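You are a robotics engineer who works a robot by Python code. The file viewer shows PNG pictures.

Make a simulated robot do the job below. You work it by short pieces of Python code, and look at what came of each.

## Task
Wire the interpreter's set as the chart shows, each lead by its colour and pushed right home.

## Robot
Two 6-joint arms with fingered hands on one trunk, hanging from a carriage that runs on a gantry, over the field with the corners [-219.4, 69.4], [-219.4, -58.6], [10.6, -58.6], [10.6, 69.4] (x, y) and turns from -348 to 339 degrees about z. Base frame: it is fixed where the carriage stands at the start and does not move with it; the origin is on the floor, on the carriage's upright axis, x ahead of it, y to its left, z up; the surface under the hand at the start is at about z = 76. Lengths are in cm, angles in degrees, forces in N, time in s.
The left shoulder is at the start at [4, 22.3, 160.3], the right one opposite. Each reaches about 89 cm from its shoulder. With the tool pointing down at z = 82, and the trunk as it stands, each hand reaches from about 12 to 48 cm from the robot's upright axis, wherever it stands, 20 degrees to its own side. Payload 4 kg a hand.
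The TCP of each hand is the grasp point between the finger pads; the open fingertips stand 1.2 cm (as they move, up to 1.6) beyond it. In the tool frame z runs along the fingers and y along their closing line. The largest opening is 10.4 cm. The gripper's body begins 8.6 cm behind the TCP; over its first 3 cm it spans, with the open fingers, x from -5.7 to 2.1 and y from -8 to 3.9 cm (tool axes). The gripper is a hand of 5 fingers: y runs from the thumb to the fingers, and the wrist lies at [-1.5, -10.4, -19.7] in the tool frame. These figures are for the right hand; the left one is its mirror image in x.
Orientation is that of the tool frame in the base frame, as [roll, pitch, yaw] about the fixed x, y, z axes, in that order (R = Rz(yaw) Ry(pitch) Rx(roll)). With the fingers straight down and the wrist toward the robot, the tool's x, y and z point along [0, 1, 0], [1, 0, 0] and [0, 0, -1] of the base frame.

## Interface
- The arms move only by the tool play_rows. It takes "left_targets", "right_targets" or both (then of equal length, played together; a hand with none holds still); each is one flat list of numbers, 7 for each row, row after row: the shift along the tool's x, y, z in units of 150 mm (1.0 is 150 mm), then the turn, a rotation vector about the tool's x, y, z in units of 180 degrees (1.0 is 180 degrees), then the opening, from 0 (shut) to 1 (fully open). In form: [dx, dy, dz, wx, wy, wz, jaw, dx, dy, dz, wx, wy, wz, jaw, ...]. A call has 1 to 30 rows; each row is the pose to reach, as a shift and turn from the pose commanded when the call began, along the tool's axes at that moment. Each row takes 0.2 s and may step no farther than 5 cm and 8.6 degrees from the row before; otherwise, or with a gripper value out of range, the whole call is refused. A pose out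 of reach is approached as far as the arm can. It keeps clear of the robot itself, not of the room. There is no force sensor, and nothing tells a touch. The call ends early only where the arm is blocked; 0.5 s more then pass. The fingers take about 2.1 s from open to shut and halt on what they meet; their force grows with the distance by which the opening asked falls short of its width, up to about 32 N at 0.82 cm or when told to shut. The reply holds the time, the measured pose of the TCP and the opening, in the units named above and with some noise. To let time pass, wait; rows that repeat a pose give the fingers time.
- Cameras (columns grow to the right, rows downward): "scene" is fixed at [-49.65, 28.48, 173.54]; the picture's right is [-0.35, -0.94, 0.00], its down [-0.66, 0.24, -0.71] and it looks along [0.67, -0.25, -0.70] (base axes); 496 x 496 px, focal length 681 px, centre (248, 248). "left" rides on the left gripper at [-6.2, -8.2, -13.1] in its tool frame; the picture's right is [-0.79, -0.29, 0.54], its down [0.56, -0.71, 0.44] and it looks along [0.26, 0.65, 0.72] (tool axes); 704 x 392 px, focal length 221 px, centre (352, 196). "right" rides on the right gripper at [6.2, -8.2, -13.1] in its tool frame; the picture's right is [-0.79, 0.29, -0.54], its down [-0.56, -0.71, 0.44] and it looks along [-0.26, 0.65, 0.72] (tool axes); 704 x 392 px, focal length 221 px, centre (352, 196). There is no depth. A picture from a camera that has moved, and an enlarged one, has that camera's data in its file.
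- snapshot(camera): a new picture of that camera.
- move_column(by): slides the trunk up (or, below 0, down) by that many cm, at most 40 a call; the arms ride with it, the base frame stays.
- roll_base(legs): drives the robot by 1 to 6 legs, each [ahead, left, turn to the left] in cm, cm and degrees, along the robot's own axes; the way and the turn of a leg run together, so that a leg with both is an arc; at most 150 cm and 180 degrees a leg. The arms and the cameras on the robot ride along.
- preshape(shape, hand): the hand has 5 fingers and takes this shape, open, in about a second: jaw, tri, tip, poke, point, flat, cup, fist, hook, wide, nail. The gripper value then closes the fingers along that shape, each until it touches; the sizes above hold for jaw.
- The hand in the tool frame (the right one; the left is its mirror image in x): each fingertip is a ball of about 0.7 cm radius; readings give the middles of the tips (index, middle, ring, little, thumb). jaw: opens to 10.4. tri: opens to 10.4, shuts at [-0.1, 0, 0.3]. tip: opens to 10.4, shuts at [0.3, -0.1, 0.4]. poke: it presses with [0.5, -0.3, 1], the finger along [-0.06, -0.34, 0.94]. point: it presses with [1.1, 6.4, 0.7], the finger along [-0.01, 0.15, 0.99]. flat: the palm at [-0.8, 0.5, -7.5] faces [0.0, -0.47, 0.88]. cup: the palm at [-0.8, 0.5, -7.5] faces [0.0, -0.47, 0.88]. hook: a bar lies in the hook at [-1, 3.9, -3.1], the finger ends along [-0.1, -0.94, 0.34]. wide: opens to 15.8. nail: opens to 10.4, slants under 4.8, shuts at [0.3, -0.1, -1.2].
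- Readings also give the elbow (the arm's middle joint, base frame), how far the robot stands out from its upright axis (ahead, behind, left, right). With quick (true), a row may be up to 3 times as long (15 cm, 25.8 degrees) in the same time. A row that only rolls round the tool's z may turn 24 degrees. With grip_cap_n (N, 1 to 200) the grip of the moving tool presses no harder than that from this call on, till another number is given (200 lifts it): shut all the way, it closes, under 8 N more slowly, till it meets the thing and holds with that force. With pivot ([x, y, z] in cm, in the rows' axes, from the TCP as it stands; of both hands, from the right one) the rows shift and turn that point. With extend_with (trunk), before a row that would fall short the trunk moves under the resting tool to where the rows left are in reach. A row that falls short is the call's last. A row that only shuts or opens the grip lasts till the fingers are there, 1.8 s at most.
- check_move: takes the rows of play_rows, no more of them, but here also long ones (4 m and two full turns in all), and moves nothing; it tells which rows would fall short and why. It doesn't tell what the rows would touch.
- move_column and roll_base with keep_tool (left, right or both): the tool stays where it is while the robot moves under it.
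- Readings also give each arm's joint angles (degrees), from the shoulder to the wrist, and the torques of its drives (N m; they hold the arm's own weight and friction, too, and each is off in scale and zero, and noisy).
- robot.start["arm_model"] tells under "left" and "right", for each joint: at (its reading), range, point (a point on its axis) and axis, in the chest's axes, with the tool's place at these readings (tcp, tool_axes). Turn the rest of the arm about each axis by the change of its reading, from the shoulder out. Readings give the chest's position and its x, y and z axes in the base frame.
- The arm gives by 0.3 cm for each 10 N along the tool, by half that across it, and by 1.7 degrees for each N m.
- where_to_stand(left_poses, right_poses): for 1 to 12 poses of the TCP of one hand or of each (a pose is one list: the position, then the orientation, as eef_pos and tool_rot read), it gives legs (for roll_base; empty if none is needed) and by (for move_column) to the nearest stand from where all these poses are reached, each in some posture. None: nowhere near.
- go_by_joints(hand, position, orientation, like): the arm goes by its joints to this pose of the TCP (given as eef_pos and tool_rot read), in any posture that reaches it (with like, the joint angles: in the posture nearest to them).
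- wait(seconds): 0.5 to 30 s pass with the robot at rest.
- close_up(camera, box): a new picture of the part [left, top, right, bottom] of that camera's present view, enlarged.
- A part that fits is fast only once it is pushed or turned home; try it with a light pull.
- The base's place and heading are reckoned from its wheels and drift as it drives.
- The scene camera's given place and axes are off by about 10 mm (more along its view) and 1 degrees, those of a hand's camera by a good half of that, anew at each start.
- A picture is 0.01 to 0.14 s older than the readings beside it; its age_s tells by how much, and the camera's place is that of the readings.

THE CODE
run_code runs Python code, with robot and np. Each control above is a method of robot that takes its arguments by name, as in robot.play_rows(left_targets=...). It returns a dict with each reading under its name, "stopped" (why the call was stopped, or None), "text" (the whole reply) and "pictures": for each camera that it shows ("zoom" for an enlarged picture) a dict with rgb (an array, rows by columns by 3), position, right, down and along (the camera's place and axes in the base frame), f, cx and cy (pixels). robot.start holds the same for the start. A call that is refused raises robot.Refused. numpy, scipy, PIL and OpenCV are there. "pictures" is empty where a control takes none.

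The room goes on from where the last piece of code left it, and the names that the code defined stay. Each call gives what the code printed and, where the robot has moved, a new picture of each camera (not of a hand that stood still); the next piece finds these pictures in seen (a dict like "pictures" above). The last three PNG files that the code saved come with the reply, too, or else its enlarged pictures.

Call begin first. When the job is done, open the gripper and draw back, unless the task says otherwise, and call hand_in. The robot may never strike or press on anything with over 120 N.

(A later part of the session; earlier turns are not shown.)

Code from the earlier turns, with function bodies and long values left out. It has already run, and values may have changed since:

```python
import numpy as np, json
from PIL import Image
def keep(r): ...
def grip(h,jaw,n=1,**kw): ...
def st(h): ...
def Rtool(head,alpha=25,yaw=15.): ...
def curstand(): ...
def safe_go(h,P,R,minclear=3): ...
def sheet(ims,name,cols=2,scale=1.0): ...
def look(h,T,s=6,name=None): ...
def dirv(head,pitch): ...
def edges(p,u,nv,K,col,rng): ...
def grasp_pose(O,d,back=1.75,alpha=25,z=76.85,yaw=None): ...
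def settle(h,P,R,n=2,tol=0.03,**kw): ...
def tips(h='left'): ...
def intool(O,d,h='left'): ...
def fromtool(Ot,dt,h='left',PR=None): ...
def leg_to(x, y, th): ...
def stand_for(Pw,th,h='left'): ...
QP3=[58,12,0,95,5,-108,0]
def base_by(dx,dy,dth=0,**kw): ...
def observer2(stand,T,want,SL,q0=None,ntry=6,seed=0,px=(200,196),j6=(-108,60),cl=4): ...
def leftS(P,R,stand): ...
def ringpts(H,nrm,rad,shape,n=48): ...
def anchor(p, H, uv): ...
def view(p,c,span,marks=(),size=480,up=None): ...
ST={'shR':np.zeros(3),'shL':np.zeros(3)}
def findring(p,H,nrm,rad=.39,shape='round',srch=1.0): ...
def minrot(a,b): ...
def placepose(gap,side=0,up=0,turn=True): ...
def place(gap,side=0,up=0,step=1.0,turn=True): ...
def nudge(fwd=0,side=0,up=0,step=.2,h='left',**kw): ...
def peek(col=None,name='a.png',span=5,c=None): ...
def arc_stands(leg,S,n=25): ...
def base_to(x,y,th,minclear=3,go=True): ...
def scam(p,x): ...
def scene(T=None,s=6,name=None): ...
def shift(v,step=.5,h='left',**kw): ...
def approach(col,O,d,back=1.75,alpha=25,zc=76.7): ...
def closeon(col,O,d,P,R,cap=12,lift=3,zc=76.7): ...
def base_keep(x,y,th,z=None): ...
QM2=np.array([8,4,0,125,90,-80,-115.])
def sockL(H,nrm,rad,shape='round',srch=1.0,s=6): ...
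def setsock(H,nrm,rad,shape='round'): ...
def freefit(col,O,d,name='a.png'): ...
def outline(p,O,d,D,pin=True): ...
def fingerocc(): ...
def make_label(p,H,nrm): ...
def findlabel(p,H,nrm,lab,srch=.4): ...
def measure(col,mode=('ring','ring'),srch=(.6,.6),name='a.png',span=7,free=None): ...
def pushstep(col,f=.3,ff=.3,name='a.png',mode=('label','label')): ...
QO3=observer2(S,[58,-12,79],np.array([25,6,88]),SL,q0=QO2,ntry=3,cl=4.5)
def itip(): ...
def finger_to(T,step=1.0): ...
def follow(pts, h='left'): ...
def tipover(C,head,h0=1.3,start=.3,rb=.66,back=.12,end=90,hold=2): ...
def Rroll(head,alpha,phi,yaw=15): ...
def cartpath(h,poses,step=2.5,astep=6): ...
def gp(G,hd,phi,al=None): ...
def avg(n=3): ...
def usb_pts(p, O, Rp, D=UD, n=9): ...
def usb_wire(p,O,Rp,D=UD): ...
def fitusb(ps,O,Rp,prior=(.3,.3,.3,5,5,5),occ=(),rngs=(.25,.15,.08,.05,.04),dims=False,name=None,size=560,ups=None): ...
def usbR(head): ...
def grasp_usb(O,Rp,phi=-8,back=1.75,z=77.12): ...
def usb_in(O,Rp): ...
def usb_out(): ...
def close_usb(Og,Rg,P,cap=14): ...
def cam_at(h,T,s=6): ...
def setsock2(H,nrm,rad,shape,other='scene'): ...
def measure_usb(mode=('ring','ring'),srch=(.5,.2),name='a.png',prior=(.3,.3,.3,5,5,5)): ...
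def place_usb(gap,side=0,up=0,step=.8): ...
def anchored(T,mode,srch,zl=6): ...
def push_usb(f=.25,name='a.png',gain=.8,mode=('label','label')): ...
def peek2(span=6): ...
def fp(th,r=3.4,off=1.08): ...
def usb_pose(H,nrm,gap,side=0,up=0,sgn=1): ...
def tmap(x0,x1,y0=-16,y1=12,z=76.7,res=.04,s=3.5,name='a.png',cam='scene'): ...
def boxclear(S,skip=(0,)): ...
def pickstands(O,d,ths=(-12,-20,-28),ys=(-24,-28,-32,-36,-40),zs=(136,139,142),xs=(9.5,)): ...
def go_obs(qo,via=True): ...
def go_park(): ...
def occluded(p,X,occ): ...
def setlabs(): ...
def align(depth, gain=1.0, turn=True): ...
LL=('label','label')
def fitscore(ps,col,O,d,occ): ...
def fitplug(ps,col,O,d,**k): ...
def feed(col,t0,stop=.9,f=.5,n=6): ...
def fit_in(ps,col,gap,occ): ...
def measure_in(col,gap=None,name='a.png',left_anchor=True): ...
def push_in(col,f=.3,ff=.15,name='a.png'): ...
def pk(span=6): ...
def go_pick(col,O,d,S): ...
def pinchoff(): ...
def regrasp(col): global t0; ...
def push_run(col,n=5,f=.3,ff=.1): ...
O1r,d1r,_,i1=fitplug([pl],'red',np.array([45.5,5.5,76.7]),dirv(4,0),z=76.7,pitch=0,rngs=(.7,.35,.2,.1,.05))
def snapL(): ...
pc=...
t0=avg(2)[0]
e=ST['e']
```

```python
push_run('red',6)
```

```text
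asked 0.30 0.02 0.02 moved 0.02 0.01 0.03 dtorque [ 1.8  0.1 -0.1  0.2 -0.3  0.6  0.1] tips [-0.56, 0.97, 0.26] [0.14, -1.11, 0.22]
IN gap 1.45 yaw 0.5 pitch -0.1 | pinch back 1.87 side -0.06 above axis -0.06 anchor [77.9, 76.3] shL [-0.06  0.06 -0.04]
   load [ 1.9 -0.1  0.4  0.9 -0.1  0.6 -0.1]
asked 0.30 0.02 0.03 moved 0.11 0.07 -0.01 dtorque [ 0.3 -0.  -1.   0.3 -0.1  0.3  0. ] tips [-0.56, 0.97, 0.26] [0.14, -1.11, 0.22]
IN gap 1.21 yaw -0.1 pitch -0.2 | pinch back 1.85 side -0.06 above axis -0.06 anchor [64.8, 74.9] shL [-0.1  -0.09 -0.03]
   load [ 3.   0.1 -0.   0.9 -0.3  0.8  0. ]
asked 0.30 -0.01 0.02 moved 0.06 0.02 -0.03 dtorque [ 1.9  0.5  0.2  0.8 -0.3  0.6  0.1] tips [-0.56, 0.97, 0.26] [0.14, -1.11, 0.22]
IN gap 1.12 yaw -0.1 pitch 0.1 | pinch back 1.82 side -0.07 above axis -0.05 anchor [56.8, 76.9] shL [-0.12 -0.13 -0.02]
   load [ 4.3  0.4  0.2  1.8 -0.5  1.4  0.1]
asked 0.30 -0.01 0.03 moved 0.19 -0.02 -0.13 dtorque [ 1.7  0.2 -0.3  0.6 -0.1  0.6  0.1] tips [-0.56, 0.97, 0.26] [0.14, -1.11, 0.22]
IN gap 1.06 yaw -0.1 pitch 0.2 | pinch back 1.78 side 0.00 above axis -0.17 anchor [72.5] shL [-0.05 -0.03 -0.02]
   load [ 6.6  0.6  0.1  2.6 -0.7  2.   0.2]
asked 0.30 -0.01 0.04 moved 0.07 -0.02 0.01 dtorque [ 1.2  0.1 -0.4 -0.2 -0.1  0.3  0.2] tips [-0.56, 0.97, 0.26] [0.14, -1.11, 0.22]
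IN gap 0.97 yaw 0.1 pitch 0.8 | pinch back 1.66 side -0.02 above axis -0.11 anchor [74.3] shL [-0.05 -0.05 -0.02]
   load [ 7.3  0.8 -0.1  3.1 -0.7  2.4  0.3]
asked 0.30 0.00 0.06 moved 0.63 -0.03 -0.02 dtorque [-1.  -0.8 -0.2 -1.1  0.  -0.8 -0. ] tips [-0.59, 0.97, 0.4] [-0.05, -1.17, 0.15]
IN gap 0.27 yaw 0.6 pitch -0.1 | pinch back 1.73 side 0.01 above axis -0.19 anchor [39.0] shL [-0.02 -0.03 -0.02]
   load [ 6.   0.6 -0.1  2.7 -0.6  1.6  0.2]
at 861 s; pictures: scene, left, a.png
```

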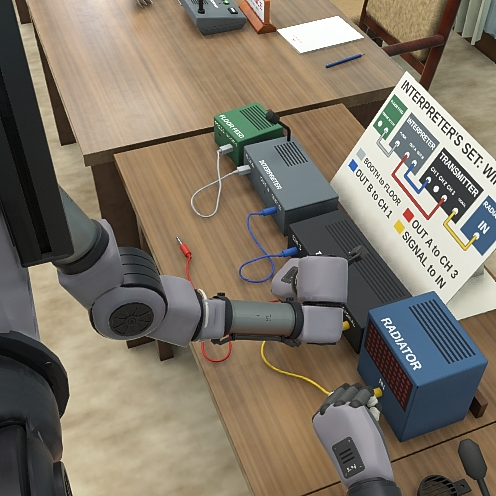

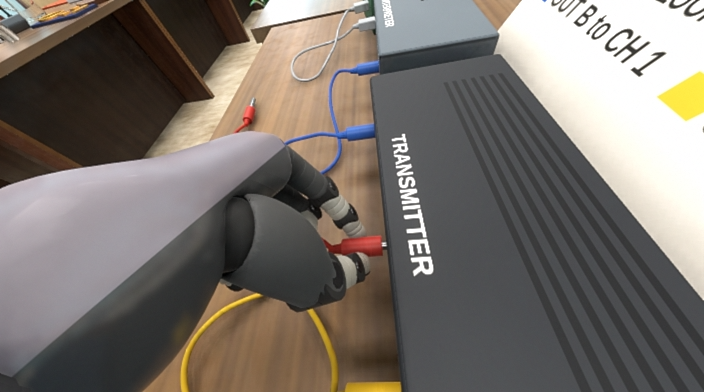

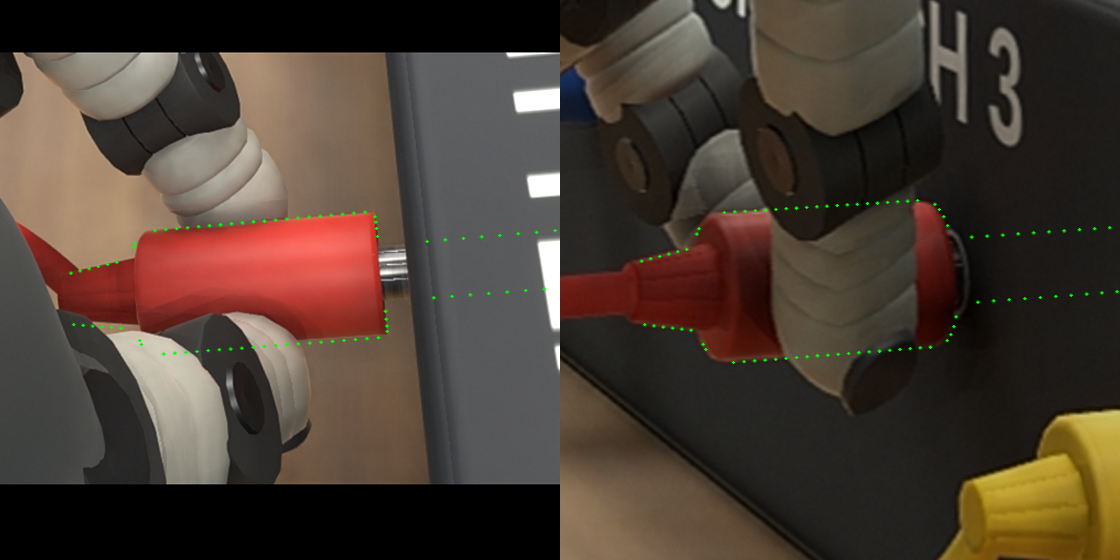

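```python
ims=[]
for f,u in ((.3,0.01),(.25,.03),(.25,.04)):
    nudge(f,0.01,u,step=.1); print('load',avg(1)[0]-t0); ims+=pk()
sheet(ims[0::2]+ims[1::2],'a.png',3)
```

```text
asked 0.30 0.01 0.01 moved 0.33 0.01 0.17 dtorque [ 0.4  0.5  0.3 -0.5  0.   0.  -0. ] tips [-0.59, 0.97, 0.4] [-0.05, -1.17, 0.15]
load [ 6.   0.6 -0.3  2.1 -0.7  1.6  0.2]
asked 0.25 0.01 0.03 moved -0.02 -0.01 -0.03 dtorque [ 1.   0.4  0.1  0.5 -0.1  0.5  0.1] tips [-0.59, 0.97, 0.4] [-0.05, -1.17, 0.15]
load [ 6.9  1.2 -0.3  2.5 -0.7  2.   0.3]
asked 0.25 0.01 0.04 moved 0.04 -0.00 0.01 dtorque [ 2.7  0.5  0.5  1.3 -0.4  0.5  0. ] tips [-0.59, 0.97, 0.4] [-0.05, -1.17, 0.15]
load [ 9.3  1.  -0.2  3.7 -1.1  2.6  0.3]
at 866 s; pictures: scene, left, a.png
```

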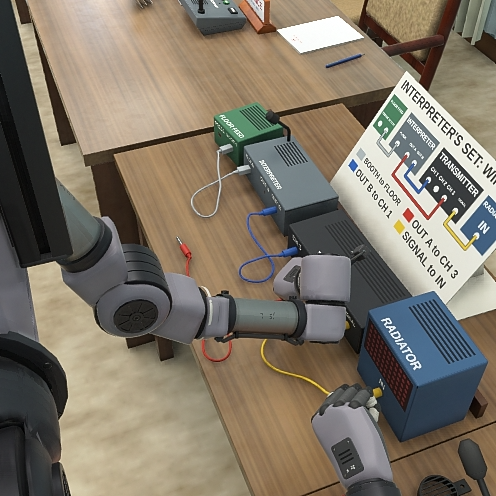

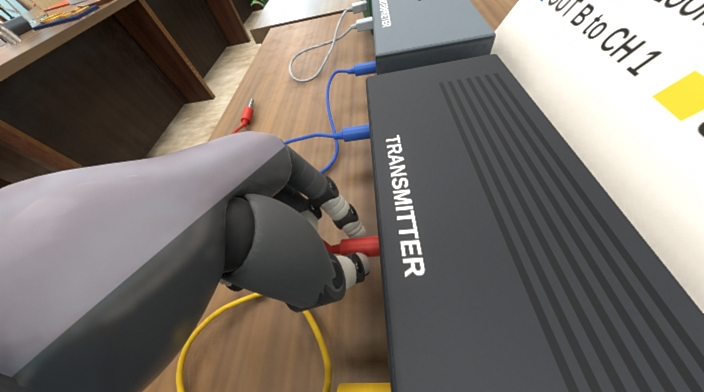

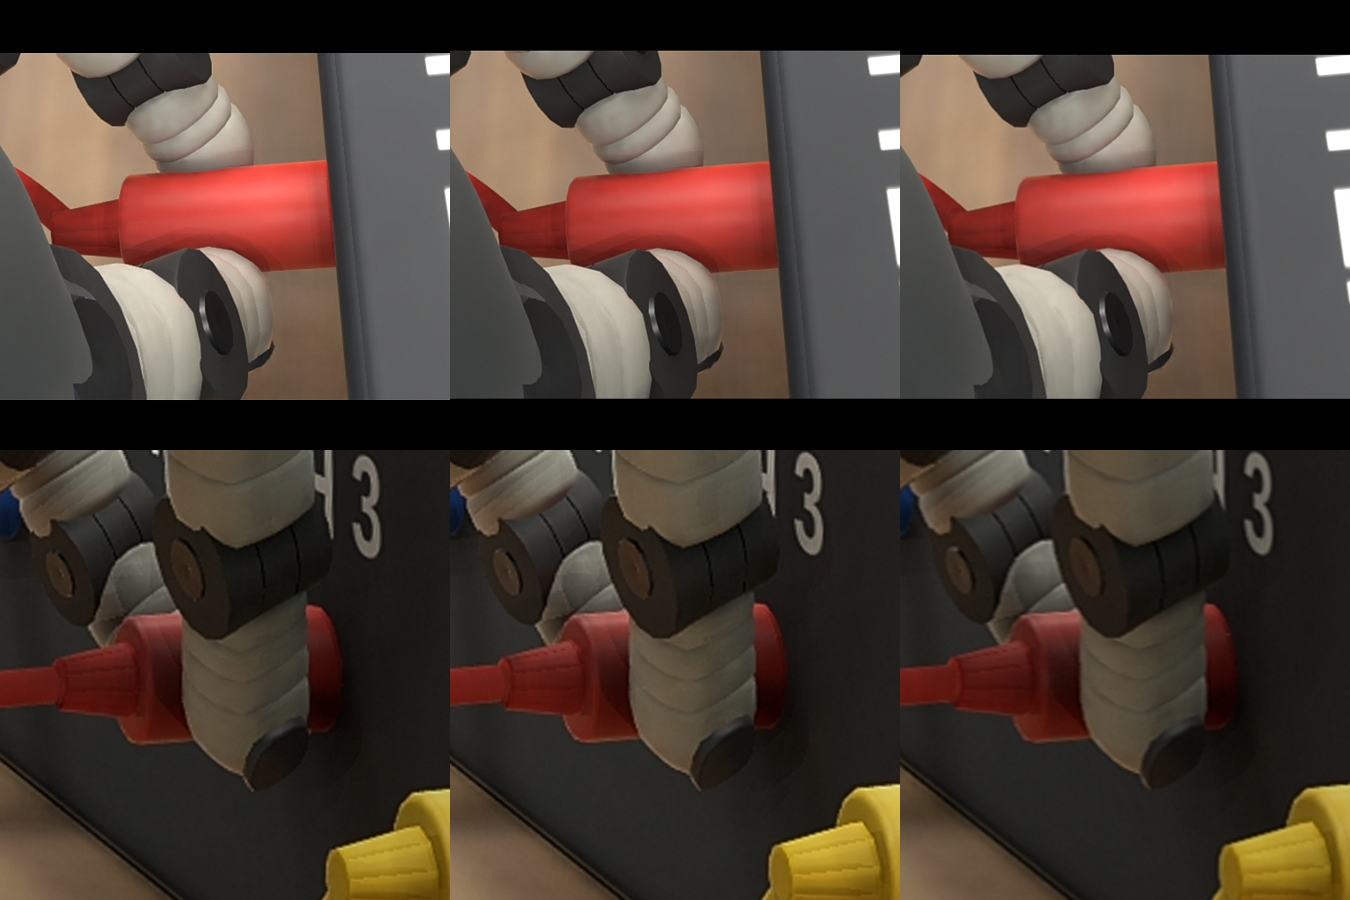

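```python
nudge(-1.1,-0.03,-.2,step=.15); print(avg(2)[0]-t0); ims=pk()
nudge(-.35,0,-.06,step=.1); print(avg(2)[0]-t0); ims+=pk()
nudge(.35,0,.06); grip('left',.26,2); nudge(-.5,0,2.2,step=.5); ims+=pk(); nudge(-2,0,6,step=1.2); ims+=pk()
sheet(ims[0::2]+ims[1::2],'a.png',4)
```

```text
asked -1.10 -0.03 -0.20 moved -0.13 -0.13 -0.02 dtorque [-7.4 -1.1  0.3 -2.7  0.8 -2.5 -0.3] tips [-0.59, 0.97, 0.4] [-0.08, -1.24, 0.1]
[ 1.9  0.   0.   0.8 -0.4  0.1  0.1]
asked -0.35 0.00 -0.06 moved -0.04 0.04 0.02 dtorque [-2.8 -0.2  0.2 -0.6  0.3 -0.7 -0.2] tips [-0.59, 0.97, 0.4] [-0.12, -1.16, 0.25]
[-0.3 -0.1  0.1 -0.3  0.  -0.6 -0.1]
asked 0.35 0.00 0.06 moved 0.05 0.02 0.02 dtorque [ 1.6  0.3  0.2  1.1 -0.2  0.4  0.1] tips [-0.54, 0.89, 0.31] [0.01, -1.18, 0.29]
asked -0.50 0.00 2.20 moved -0.56 0.05 2.12 dtorque [-0.4  0.1  0.4  0.3 -0.1  0.  -0. ] tips [-0.64, 1.97, 0.4] [-0.01, -2.16, 0.36]
asked -2.00 0.00 6.00 moved -1.92 -0.14 6.00 dtorque [-0.9 -0.9 -0.2  0.6 -0.1  0.2  0.1] tips [-0.64, 1.97, 0.4] [-0.01, -2.16, 0.36]
at 877 s; pictures: scene, right, left, a.png
```

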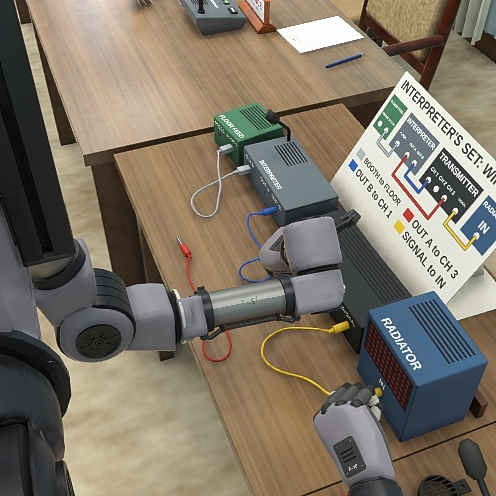

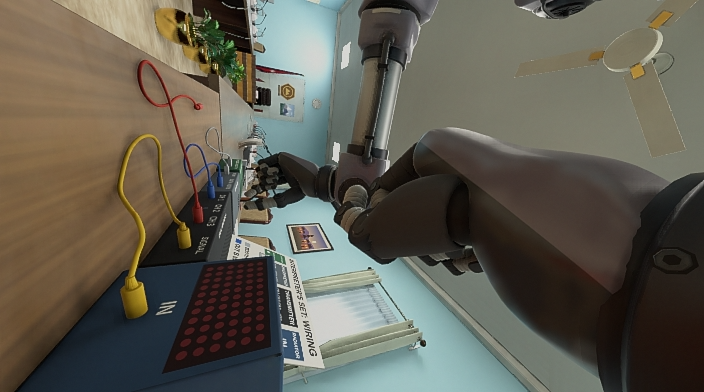

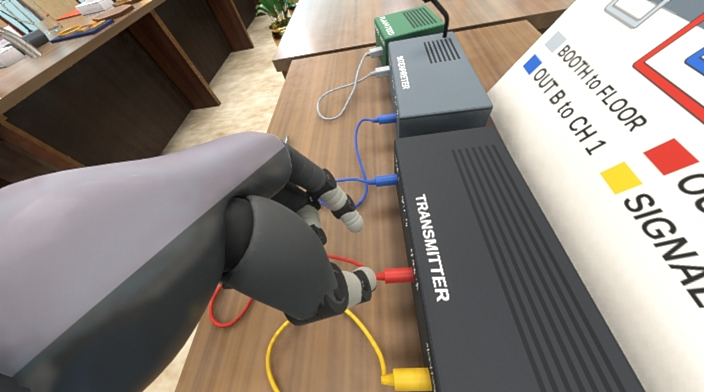

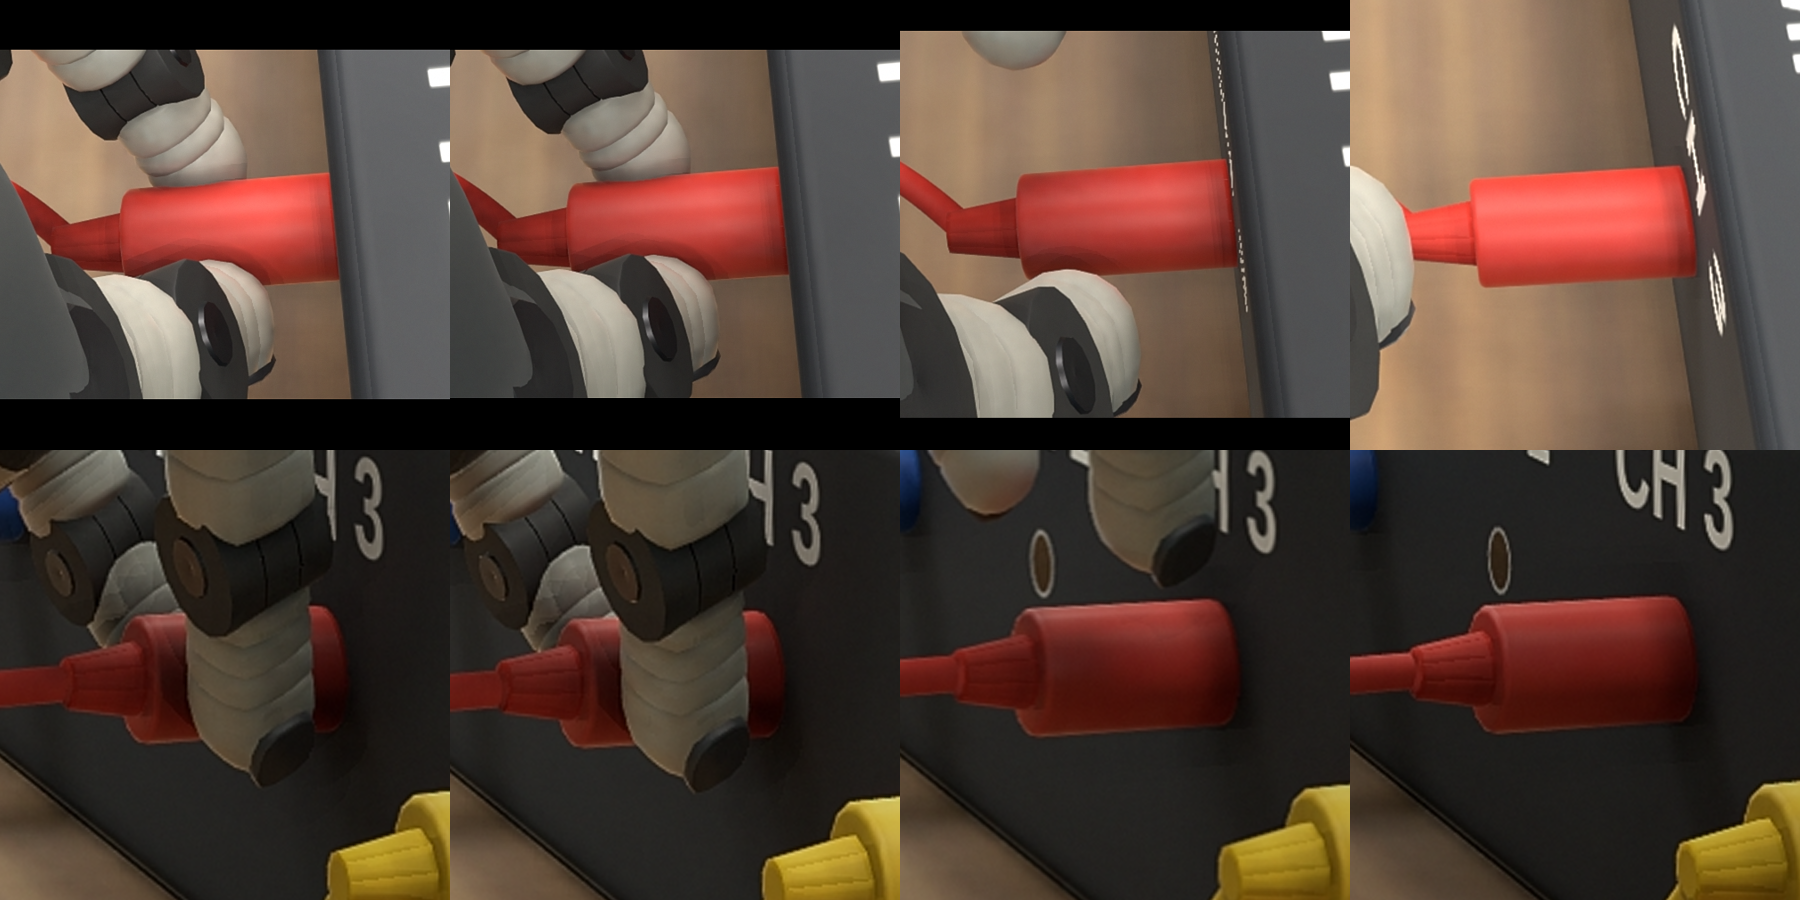

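```python
r=go_park()
P_,R_=gp((29,6,92),-85,0,25); r=safe_go('left',P_,R_); st('left')
base_to(2,39,-92)
tmap(12,68,y1=16);
pl=look('left',np.array([44.5,5.5,76.7]),5)
OA,dA,_,_=fitplug([pl],'red',np.array([45.6,5.5,76.7]),dirv(6,0),z=76.7,pitch=0,rngs=(1,.7,.35,.2,.1,.05),name='b.png',occ=fingerocc())
pickstands(OA,dA,ths=(-12,-18),ys=(-22,-26,-30),zs=(138,),xs=(6,9.5))
```

```text
(np.float64(4.6), np.float64(11.6))
(np.float64(5.6), np.float64(13.4))
(np.float64(12.5), np.float64(22.4))
right [-50.48, -21.63, 134.89] [172.0, 4.2, -7.9] gap 0.04 q [58.5, 11.6, 0.0, 94.5, 4.3, -108.3, -0.2] tips [0.65, -0.5, -5.74] [2.03, 1.78, -1.94]
left [28.75, 6.29, 92.03] [-173.2, 24.2, 111.6] gap 2.89 q [-19.0, 6.7, 0.0, 111.7, -31.2, -86.5, 122.8] tips [-0.64, 1.97, 0.4] [-0.01, -2.16, 0.36]
clear {'left': np.float64(14.1), 'right': np.float64(24.4)} max x 2.0 tcp path [[29.0, 6.0], [32.0, 6.0], [36.0, 6.0], [39.0, 5.0], [42.0, 5.0]]
stand [  2.   39.1 -92.  141.6]
red O [45.57  5.65 76.7 ] head/pitch [2. 0.]  [(5, 0.13)]
(6, -22, -12, 138) [-17.  -6.   0.  89. -46. -73. 140.] 17 L (8.8, 1) R 11.4
(6, -26, -12, 138) [-19.  -1.   0.  90. -40. -73. 140.] 22 L (8.8, 1) R 13.0
(6, -30, -12, 138) [-20.   5.   0.  91. -35. -72. 140.] 28 L (8.8, 1) R 15.3
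(9.5, -22, -12, 138) [-23.  -8.   0.  92. -48. -71. 141.] 15 L (8.8, 1) R 11.4
(9.5, -26, -12, 138) [-24.  -2.   0.  94. -42. -71. 141.] 21 L (8.8, 1) R 13.0
(9.5, -30, -12, 138) [-25.   5.   0.  94. -36. -71. 142.] 28 L (8.8, 1) R 15.3
(6, -22, -18, 138) [-21.  -3.   0.  92. -42. -76. 145.] 20 L (8.8, 1) R 12.4
(6, -26, -18, 138) [-23.   3.   0.  93. -36. -75. 146.] 26 L (8.8, 1) R 14.5
(6, -30, -18, 138) [-25.  10.   0.  94. -30. -74. 147.] 25 L (8.8, 1) R 17.1
(9.5, -22, -18, 138) [-26.  -5.   0.  95. -44. -74. 146.] 18 L (8.8, 1) R 12.4
(9.5, -26, -18, 138) [-28.   2.   0.  96. -38. -74. 147.] 25 L (8.8, 1) R 14.5
(9.5, -30, -18, 138) [-31.   8.   0.  97. -32. -73. 149.] 23 L (8.8, 1) R 17.1
at 890 s; pictures: scene, right, left, a.png, b.png
```

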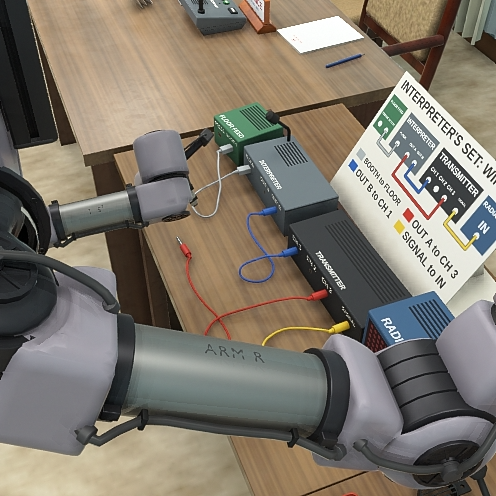

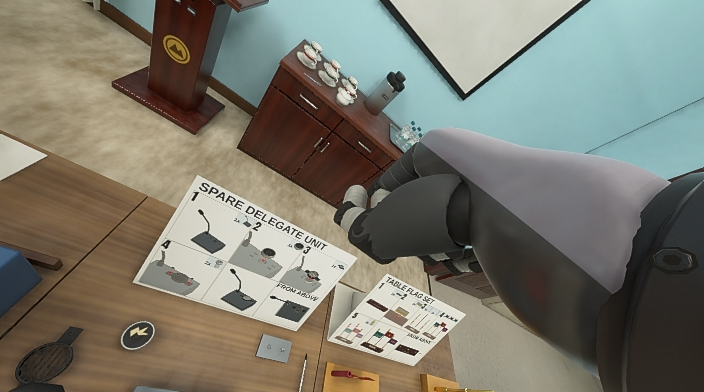

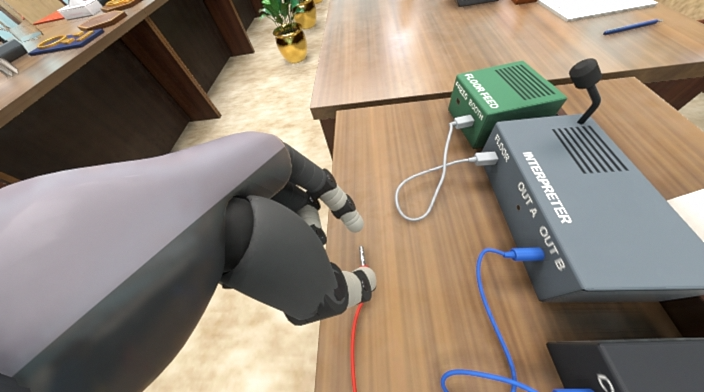

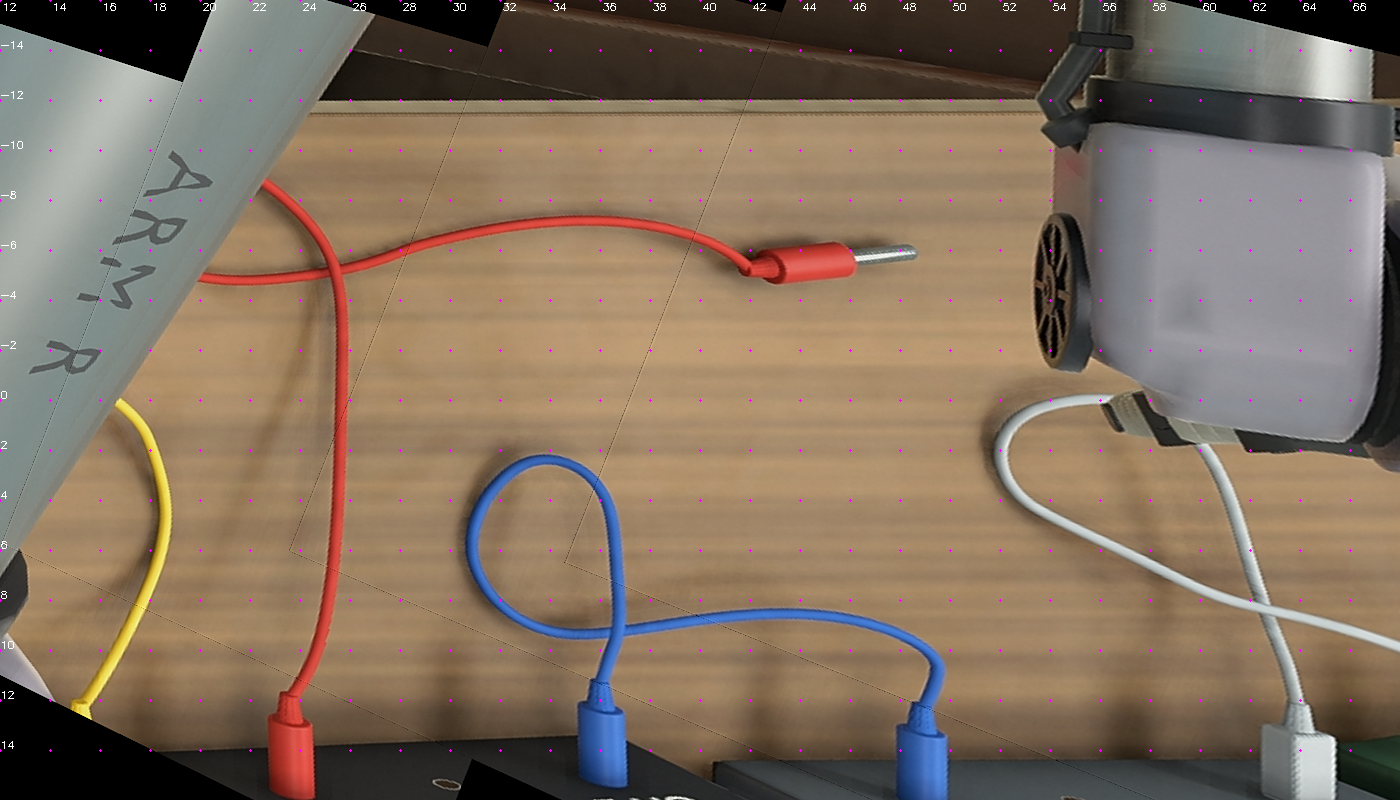

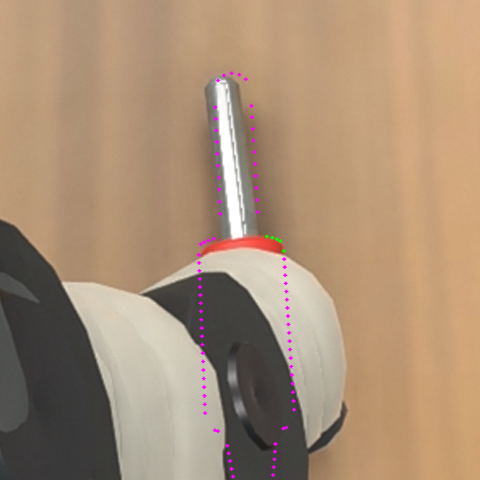

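```python
A=go_pick('red',O1r,d1r,(6,-27,-15,138))
```

```text
clear {'left': np.float64(16.6), 'right': np.float64(13.3)} max x 4.0 tcp path [[43.0, 5.0], [46.0, 4.0], [49.0, 3.0], [53.0, 2.0], [56.0, 3.0]]
stand [  3.8  10.2 -60.2 142.8]
clear {'left': np.float64(15.0), 'right': np.float64(14.2)} max x 4.0 tcp path [[56.0, 3.0], [54.0, 4.0], [51.0, 5.0], [49.0, 5.0], [46.0, 5.0]]
stand [  4.  -27.2 -15.2 142.8]
clear {'left': np.float64(14.8), 'right': np.float64(18.5)} max x 6.0 tcp path [[46.0, 4.0], [47.0, 4.0], [47.0, 5.0], [48.0, 5.0], [48.0, 5.0]]
stand [  5.8 -26.9 -15.  142.7]
left [48.14, 4.87, 88.81] [-173.2, 24.2, -171.4] gap 2.89 q [-19.0, 6.8, 0.0, 111.8, -31.0, -86.6, 122.9] tips [-0.64, 1.97, 0.4] [-0.01, -2.16, 0.36]
left [43.32, 5.28, 84.13] [-173.5, 23.9, -157.5] gap 2.89 q [-21.6, 2.3, 0.0, 105.3, -35.7, -87.2, 137.9] tips [-0.64, 1.97, 0.4] [-0.01, -2.16, 0.36]
red O [45.51  5.61 76.7 ] head/pitch [6.3 0. ]  [(28, 0.21)]
red O [45.53  5.53 76.7 ] head/pitch [5.8 0. ]  [(44, 0.19)]
red O [45.62  5.74 76.7 ] head/pitch [5.5 0. ]  [(50, 0.34)]
to go [-0.08  0.08 -1.08] [-0.2 -0.3 -0.3]
left [43.5, 5.43, 78.21] [-173.4, 23.9, -157.9] gap 2.41 q [-19.7, 2.2, 0.0, 92.4, -36.8, -78.0, 144.0] tips [-0.7, 1.91, 0.4] [-0.01, -2.04, 0.25]
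at 904 s; pictures: scene, right, left, c.png, b.png, a.png
```

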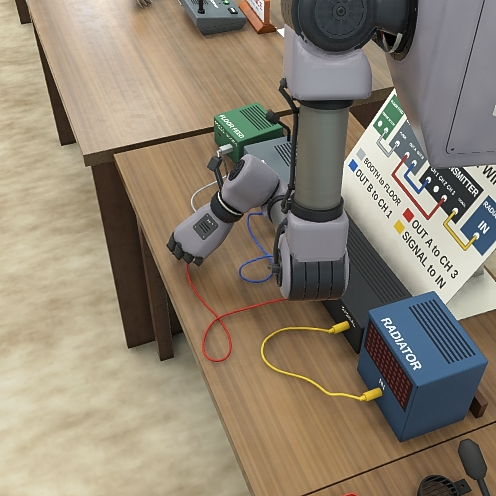

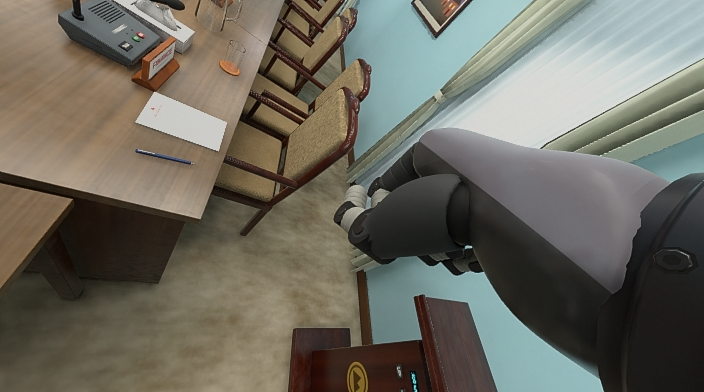

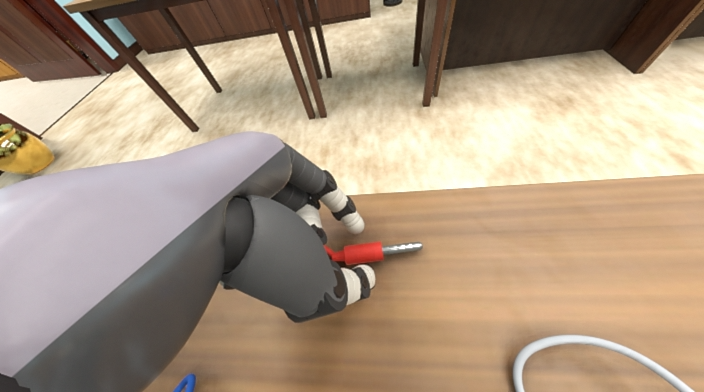

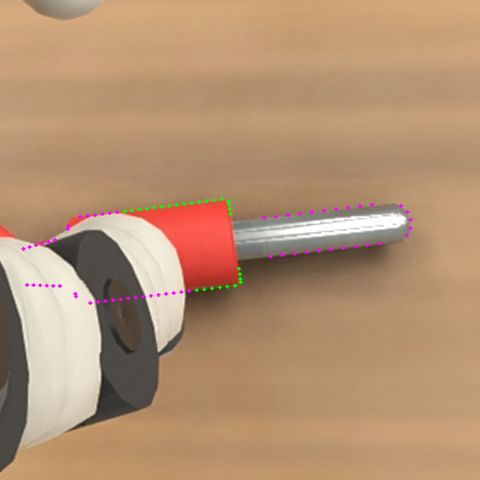

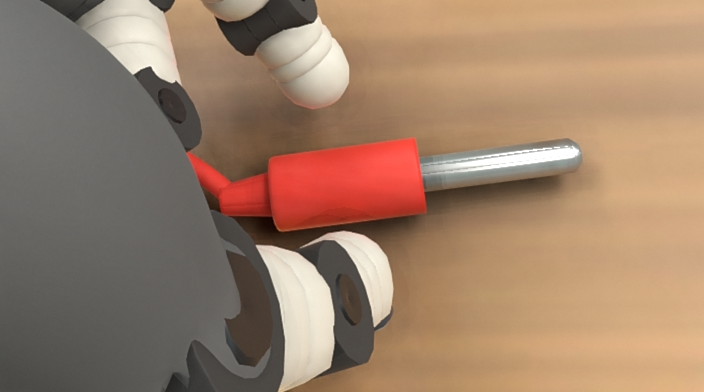

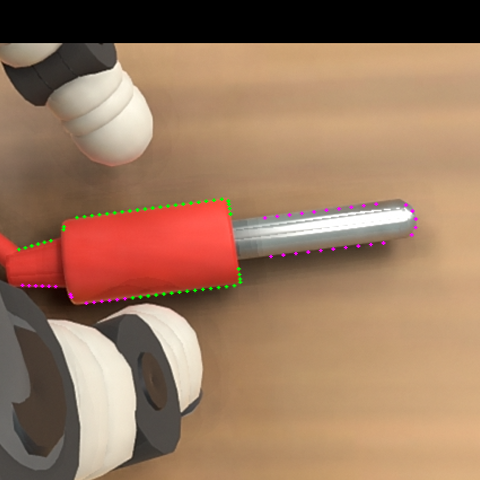

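```python
O,d,P,R=A
closeon('red',O,d,P,R,lift=3); ST['Ot']=np.array([-1.72,-.55,1.3])
```

```text
shift asked [-0.07  0.07 -1.08] moved [ 0.    0.09 -1.04]
tips (array([43.75,  7.29, 76.95]), array([44.12,  3.81, 77.07]))
red O [45.69  5.66 76.7 ] head/pitch [5.2 0. ]  [(50, 0.25)]
left [43.55, 5.37, 77.14] [-173.5, 24.1, -157.9] gap 1.0 q [-19.4, 2.1, 0.0, 90.1, -37.1, -76.3, 145.2] tips [-0.54, 0.96, 0.33] [0.12, -1.04, 0.28]
shift asked [0 0 3] moved [-0.15  0.11  2.9 ]
left [43.4, 5.48, 80.04] [-173.5, 23.8, -157.9] gap 0.73 q [-20.7, 2.3, 0.0, 96.7, -36.2, -80.7, 142.0] tips [-0.62, 1.01, 0.42] [0.13, -1.17, 0.34]
red O [45.51  5.77 79.17] head/pitch [ 3.3 -1.2]  [(32, 0.14)]
in tool [-1.73 -0.39  1.31] [-0.87 -0.24  0.42] -> [-1.54 -0.34  1.68] [-0.86 -0.27  0.43]
at 908 s; pictures: scene, left, a.png
```

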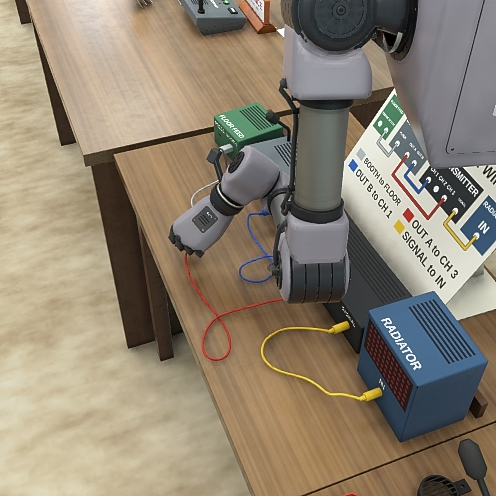

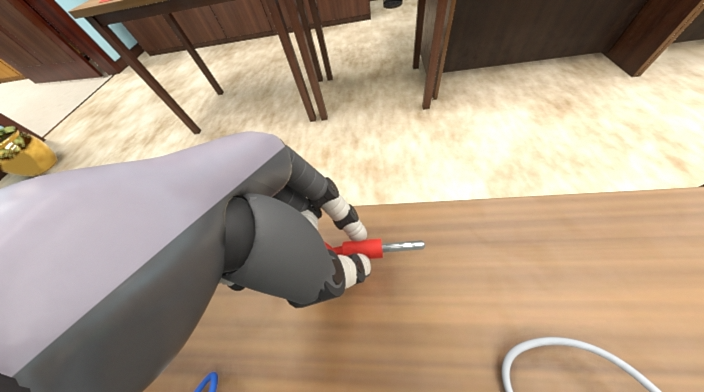

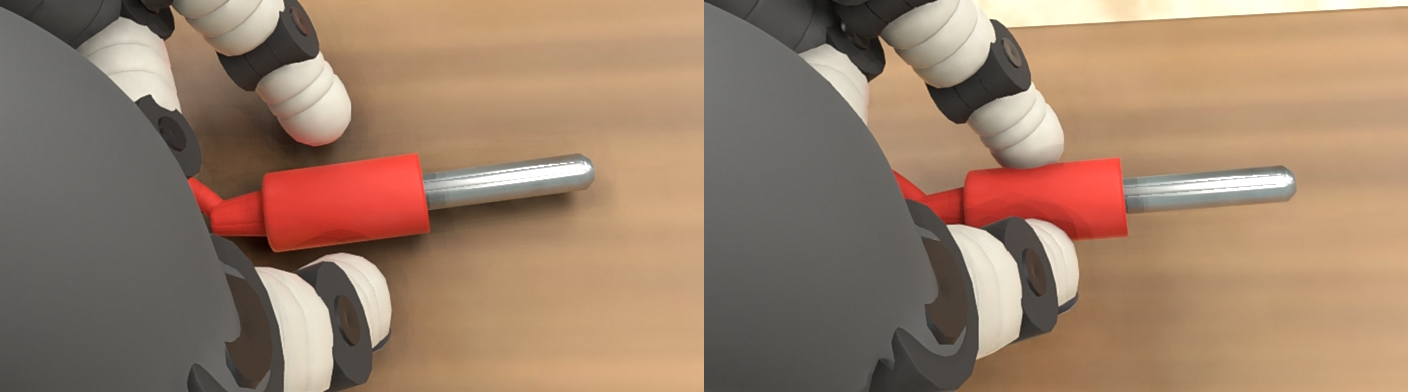

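```python
keep(robot.move_column(by=4.5)); st('left')
r=base_to(*stand_for((44.5,3),-55))
if r: r=base_to(*stand_for((45,1),-92))
st('left')
if r: base_keep(4,38,-91)
Image.fromarray(scene(np.array([34,0,78.]),2.5)['rgb']).save('a.png')
```

```text
left [43.41, 5.43, 84.56] [-173.5, 23.8, -157.9] gap 0.73 q [-20.9, 2.5, 0.0, 97.7, -36.0, -81.3, 141.6] tips [-0.62, 1.01, 0.42] [0.06, -1.17, 0.26]
clear {'left': np.float64(7.6), 'right': np.float64(13.1)} max x 5.9 tcp path [[43.0, 6.0], [44.0, 5.0], [44.0, 4.0], [44.0, 4.0], [45.0, 3.0]]
stand [ -4.6   2.2 -55.7 142.5]
clear {'left': np.float64(7.8), 'right': np.float64(13.3)} max x 5.1 tcp path [[45.0, 2.0], [45.0, 2.0], [45.0, 2.0], [45.0, 1.0], [45.0, 1.0]]
stand [  4.8  30.2 -91.4 142.3]
left [45.17, 1.28, 84.4] [-173.4, 23.9, 125.7] gap 0.73 q [-20.9, 2.4, 0.0, 97.6, -36.0, -81.3, 141.6] tips [-0.62, 1.01, 0.42] [0.06, -1.17, 0.26]
stand [  4.   37.7 -91.  142.4]
left [45.03, 1.21, 84.46] [-173.4, 23.8, 125.6] gap 0.73 q [-7.7, 3.1, 0.0, 86.8, -35.2, -82.5, 139.3] tips [-0.62, 1.01, 0.42] [0.06, -1.17, 0.26]
at 917 s; pictures: scene, right, left, a.png
```

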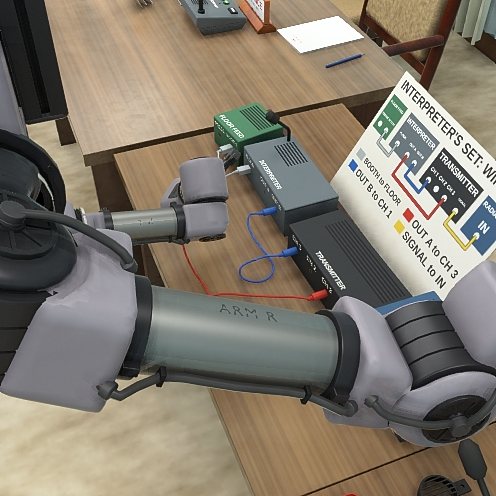

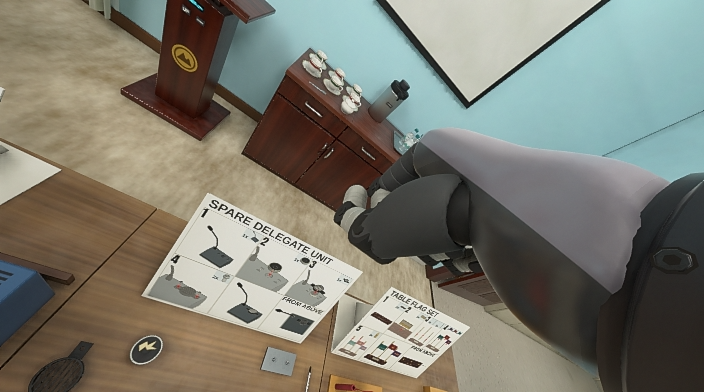

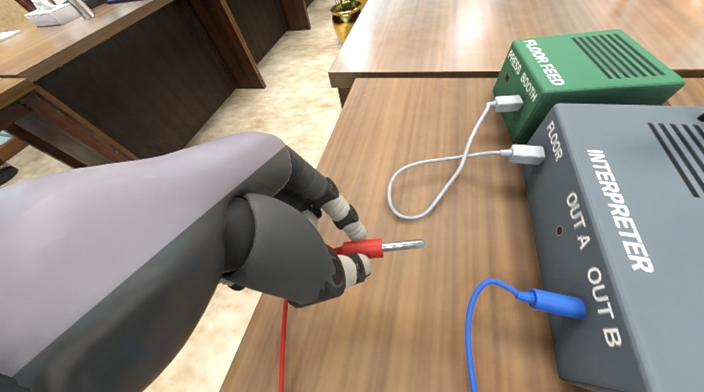

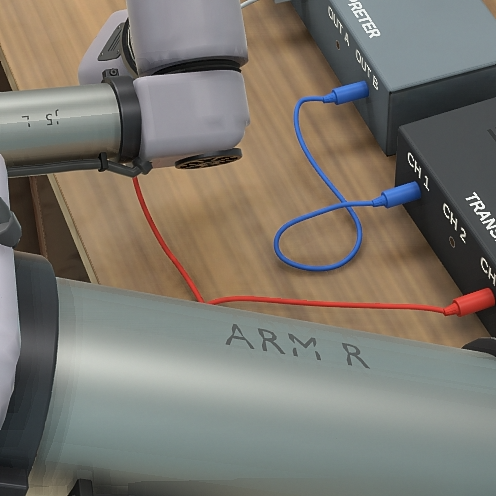

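```python
HA=np.array([51.45,-14.55,80.]);nO=dirv(-90,0)
R_=minrot(Rtool(-90)@ST['dt'],nO)@Rtool(-90)
for S in [(10,35,-90,139),(10,35,-84,138),(10,33,-82,138),(10,36,-86,137)]:
    q,e,SL=leftS(HA-0*nO-R_@ST['Ot'],R_,S);print(S,q.round(0),round(e,2))
    qo=observer2(S,HA-2*nO,HA+[-35,12,15],SL,q0=QO3,ntry=1,cl=5)
    print('   path',pc([QP3,QM2]),pc([QM2,QO3]),pc([QO3,qo]))
```

```text
(10, 35, -90, 139) [  5.   4.   0.  71. -35. -68. 127.] 0.0
obs q [  -2.   -6.    0.   98.   88.  -69. -112.] cam [ 1.  0. 94.] px 184 200 env 5.0 arm 21.7 cost 10.0
   path 8.1 4.7 5.0
(10, 35, -84, 138) [ 10.  -1.   0.  67. -40. -66. 123.] 0.0
obs q [  -1.   -7.    0.  101.   82.  -69. -111.] cam [ 4. -2. 95.] px 193 199 env 5.0 arm 17.7 cost 5.9
   path 9.3 5.4 4.7
(10, 33, -82, 138) [  8.  -3.   0.  70. -41. -66. 121.] 0.0
obs q [  -5.   -7.    0.  106.   82.  -67. -110.] cam [ 5. -2. 95.] px 193 199 env 5.0 arm 17.0 cost 5.4
   path 8.2 5.2 4.3
(10, 36, -86, 137) [ 10.   1.   0.  69. -38. -68. 123.] 0.0
obs q [   2.   -7.    0.  100.   83.  -70. -109.] cam [ 3. -2. 95.] px 192 199 env 5.0 arm 18.9 cost 6.8
   path 7.6 4.6 4.6
at 917 s; pictures: none, as the robot has not moved
```

```python
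r=base_to(9.8,34,-91); base_keep(9.8,35.5,-87,139); S=curstand()
a=sockL(HA,nO,.39); print(a[:2]); HA=a[0]
q,e,SL=leftS(HA-R_@ST['Ot'],R_,S)
qo=observer2(S,HA-2*nO,HA+[-35,12,15],SL,q0=QO3,ntry=1,cl=5)
r=go_obs(qo)
if r:
    setsock(HA,nO,.39); ST['labs']=setlabs()
    place(6.5,0,2); measure('red')
```

```text
clear {'left': np.float64(7.7), 'right': np.float64(23.0)} max x 9.8 tcp path [[45.0, 1.0], [46.0, 0.0], [48.0, -1.0], [49.0, -2.0], [51.0, -3.0]]
stand [  9.7  34.  -91.  142.3]
stand [  9.9  35.6 -87.  139.3]
left [50.93, -2.62, 84.3] [-173.4, 23.7, 125.6] gap 0.73 q [-2.4, -0.7, 0.0, 87.3, -38.8, -84.9, 132.8] tips [-0.62, 1.01, 0.42] [0.06, -1.17, 0.26]
(array([ 51.59, -14.57,  80.  ]), np.float32(12.491843))
obs q [   2.   -7.    0.   96.   85.  -70. -113.] cam [ 2. -2. 95.] px 191 200 env 5.0 arm 19.4 cost 7.3
(np.float64(9.3), np.float64(27.4))
(np.float64(5.9), np.float64(17.6))
(np.float64(4.9), np.float64(17.4))
right [15.21, -12.21, 98.28] [121.4, 29.7, 70.7] gap 0.04 q [2.2, -6.8, 0.0, 95.5, 85.5, -70.7, -113.4] tips [0.65, -0.5, -5.74] [2.03, 1.78, -1.94]
right ring 4.3 [-0.15  0.01 -0.54]
left 11.7 [-0.03  0.01 -0.01]
right 4.2 [-0.   -0.   -0.01]
pose err [-0.17 -0.01  0.21]
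red O [51.68 -7.97 82.12] head/pitch [-89.5   2.6]  [(58, 0.23), (66, 0.4)]
anchor [8.2, 3.7] shL [ 0.14  0.13 -0.01] shR [-0.15  0.02 -0.52] | pinch back 1.74 above axis 0.32
TIP side 0.12 up 2.25 depth -3.61 | body gap 6.60 | yaw err 0.5 pitch 2.6
at 931 s; pictures: scene, right, left, c.png, a.png
```

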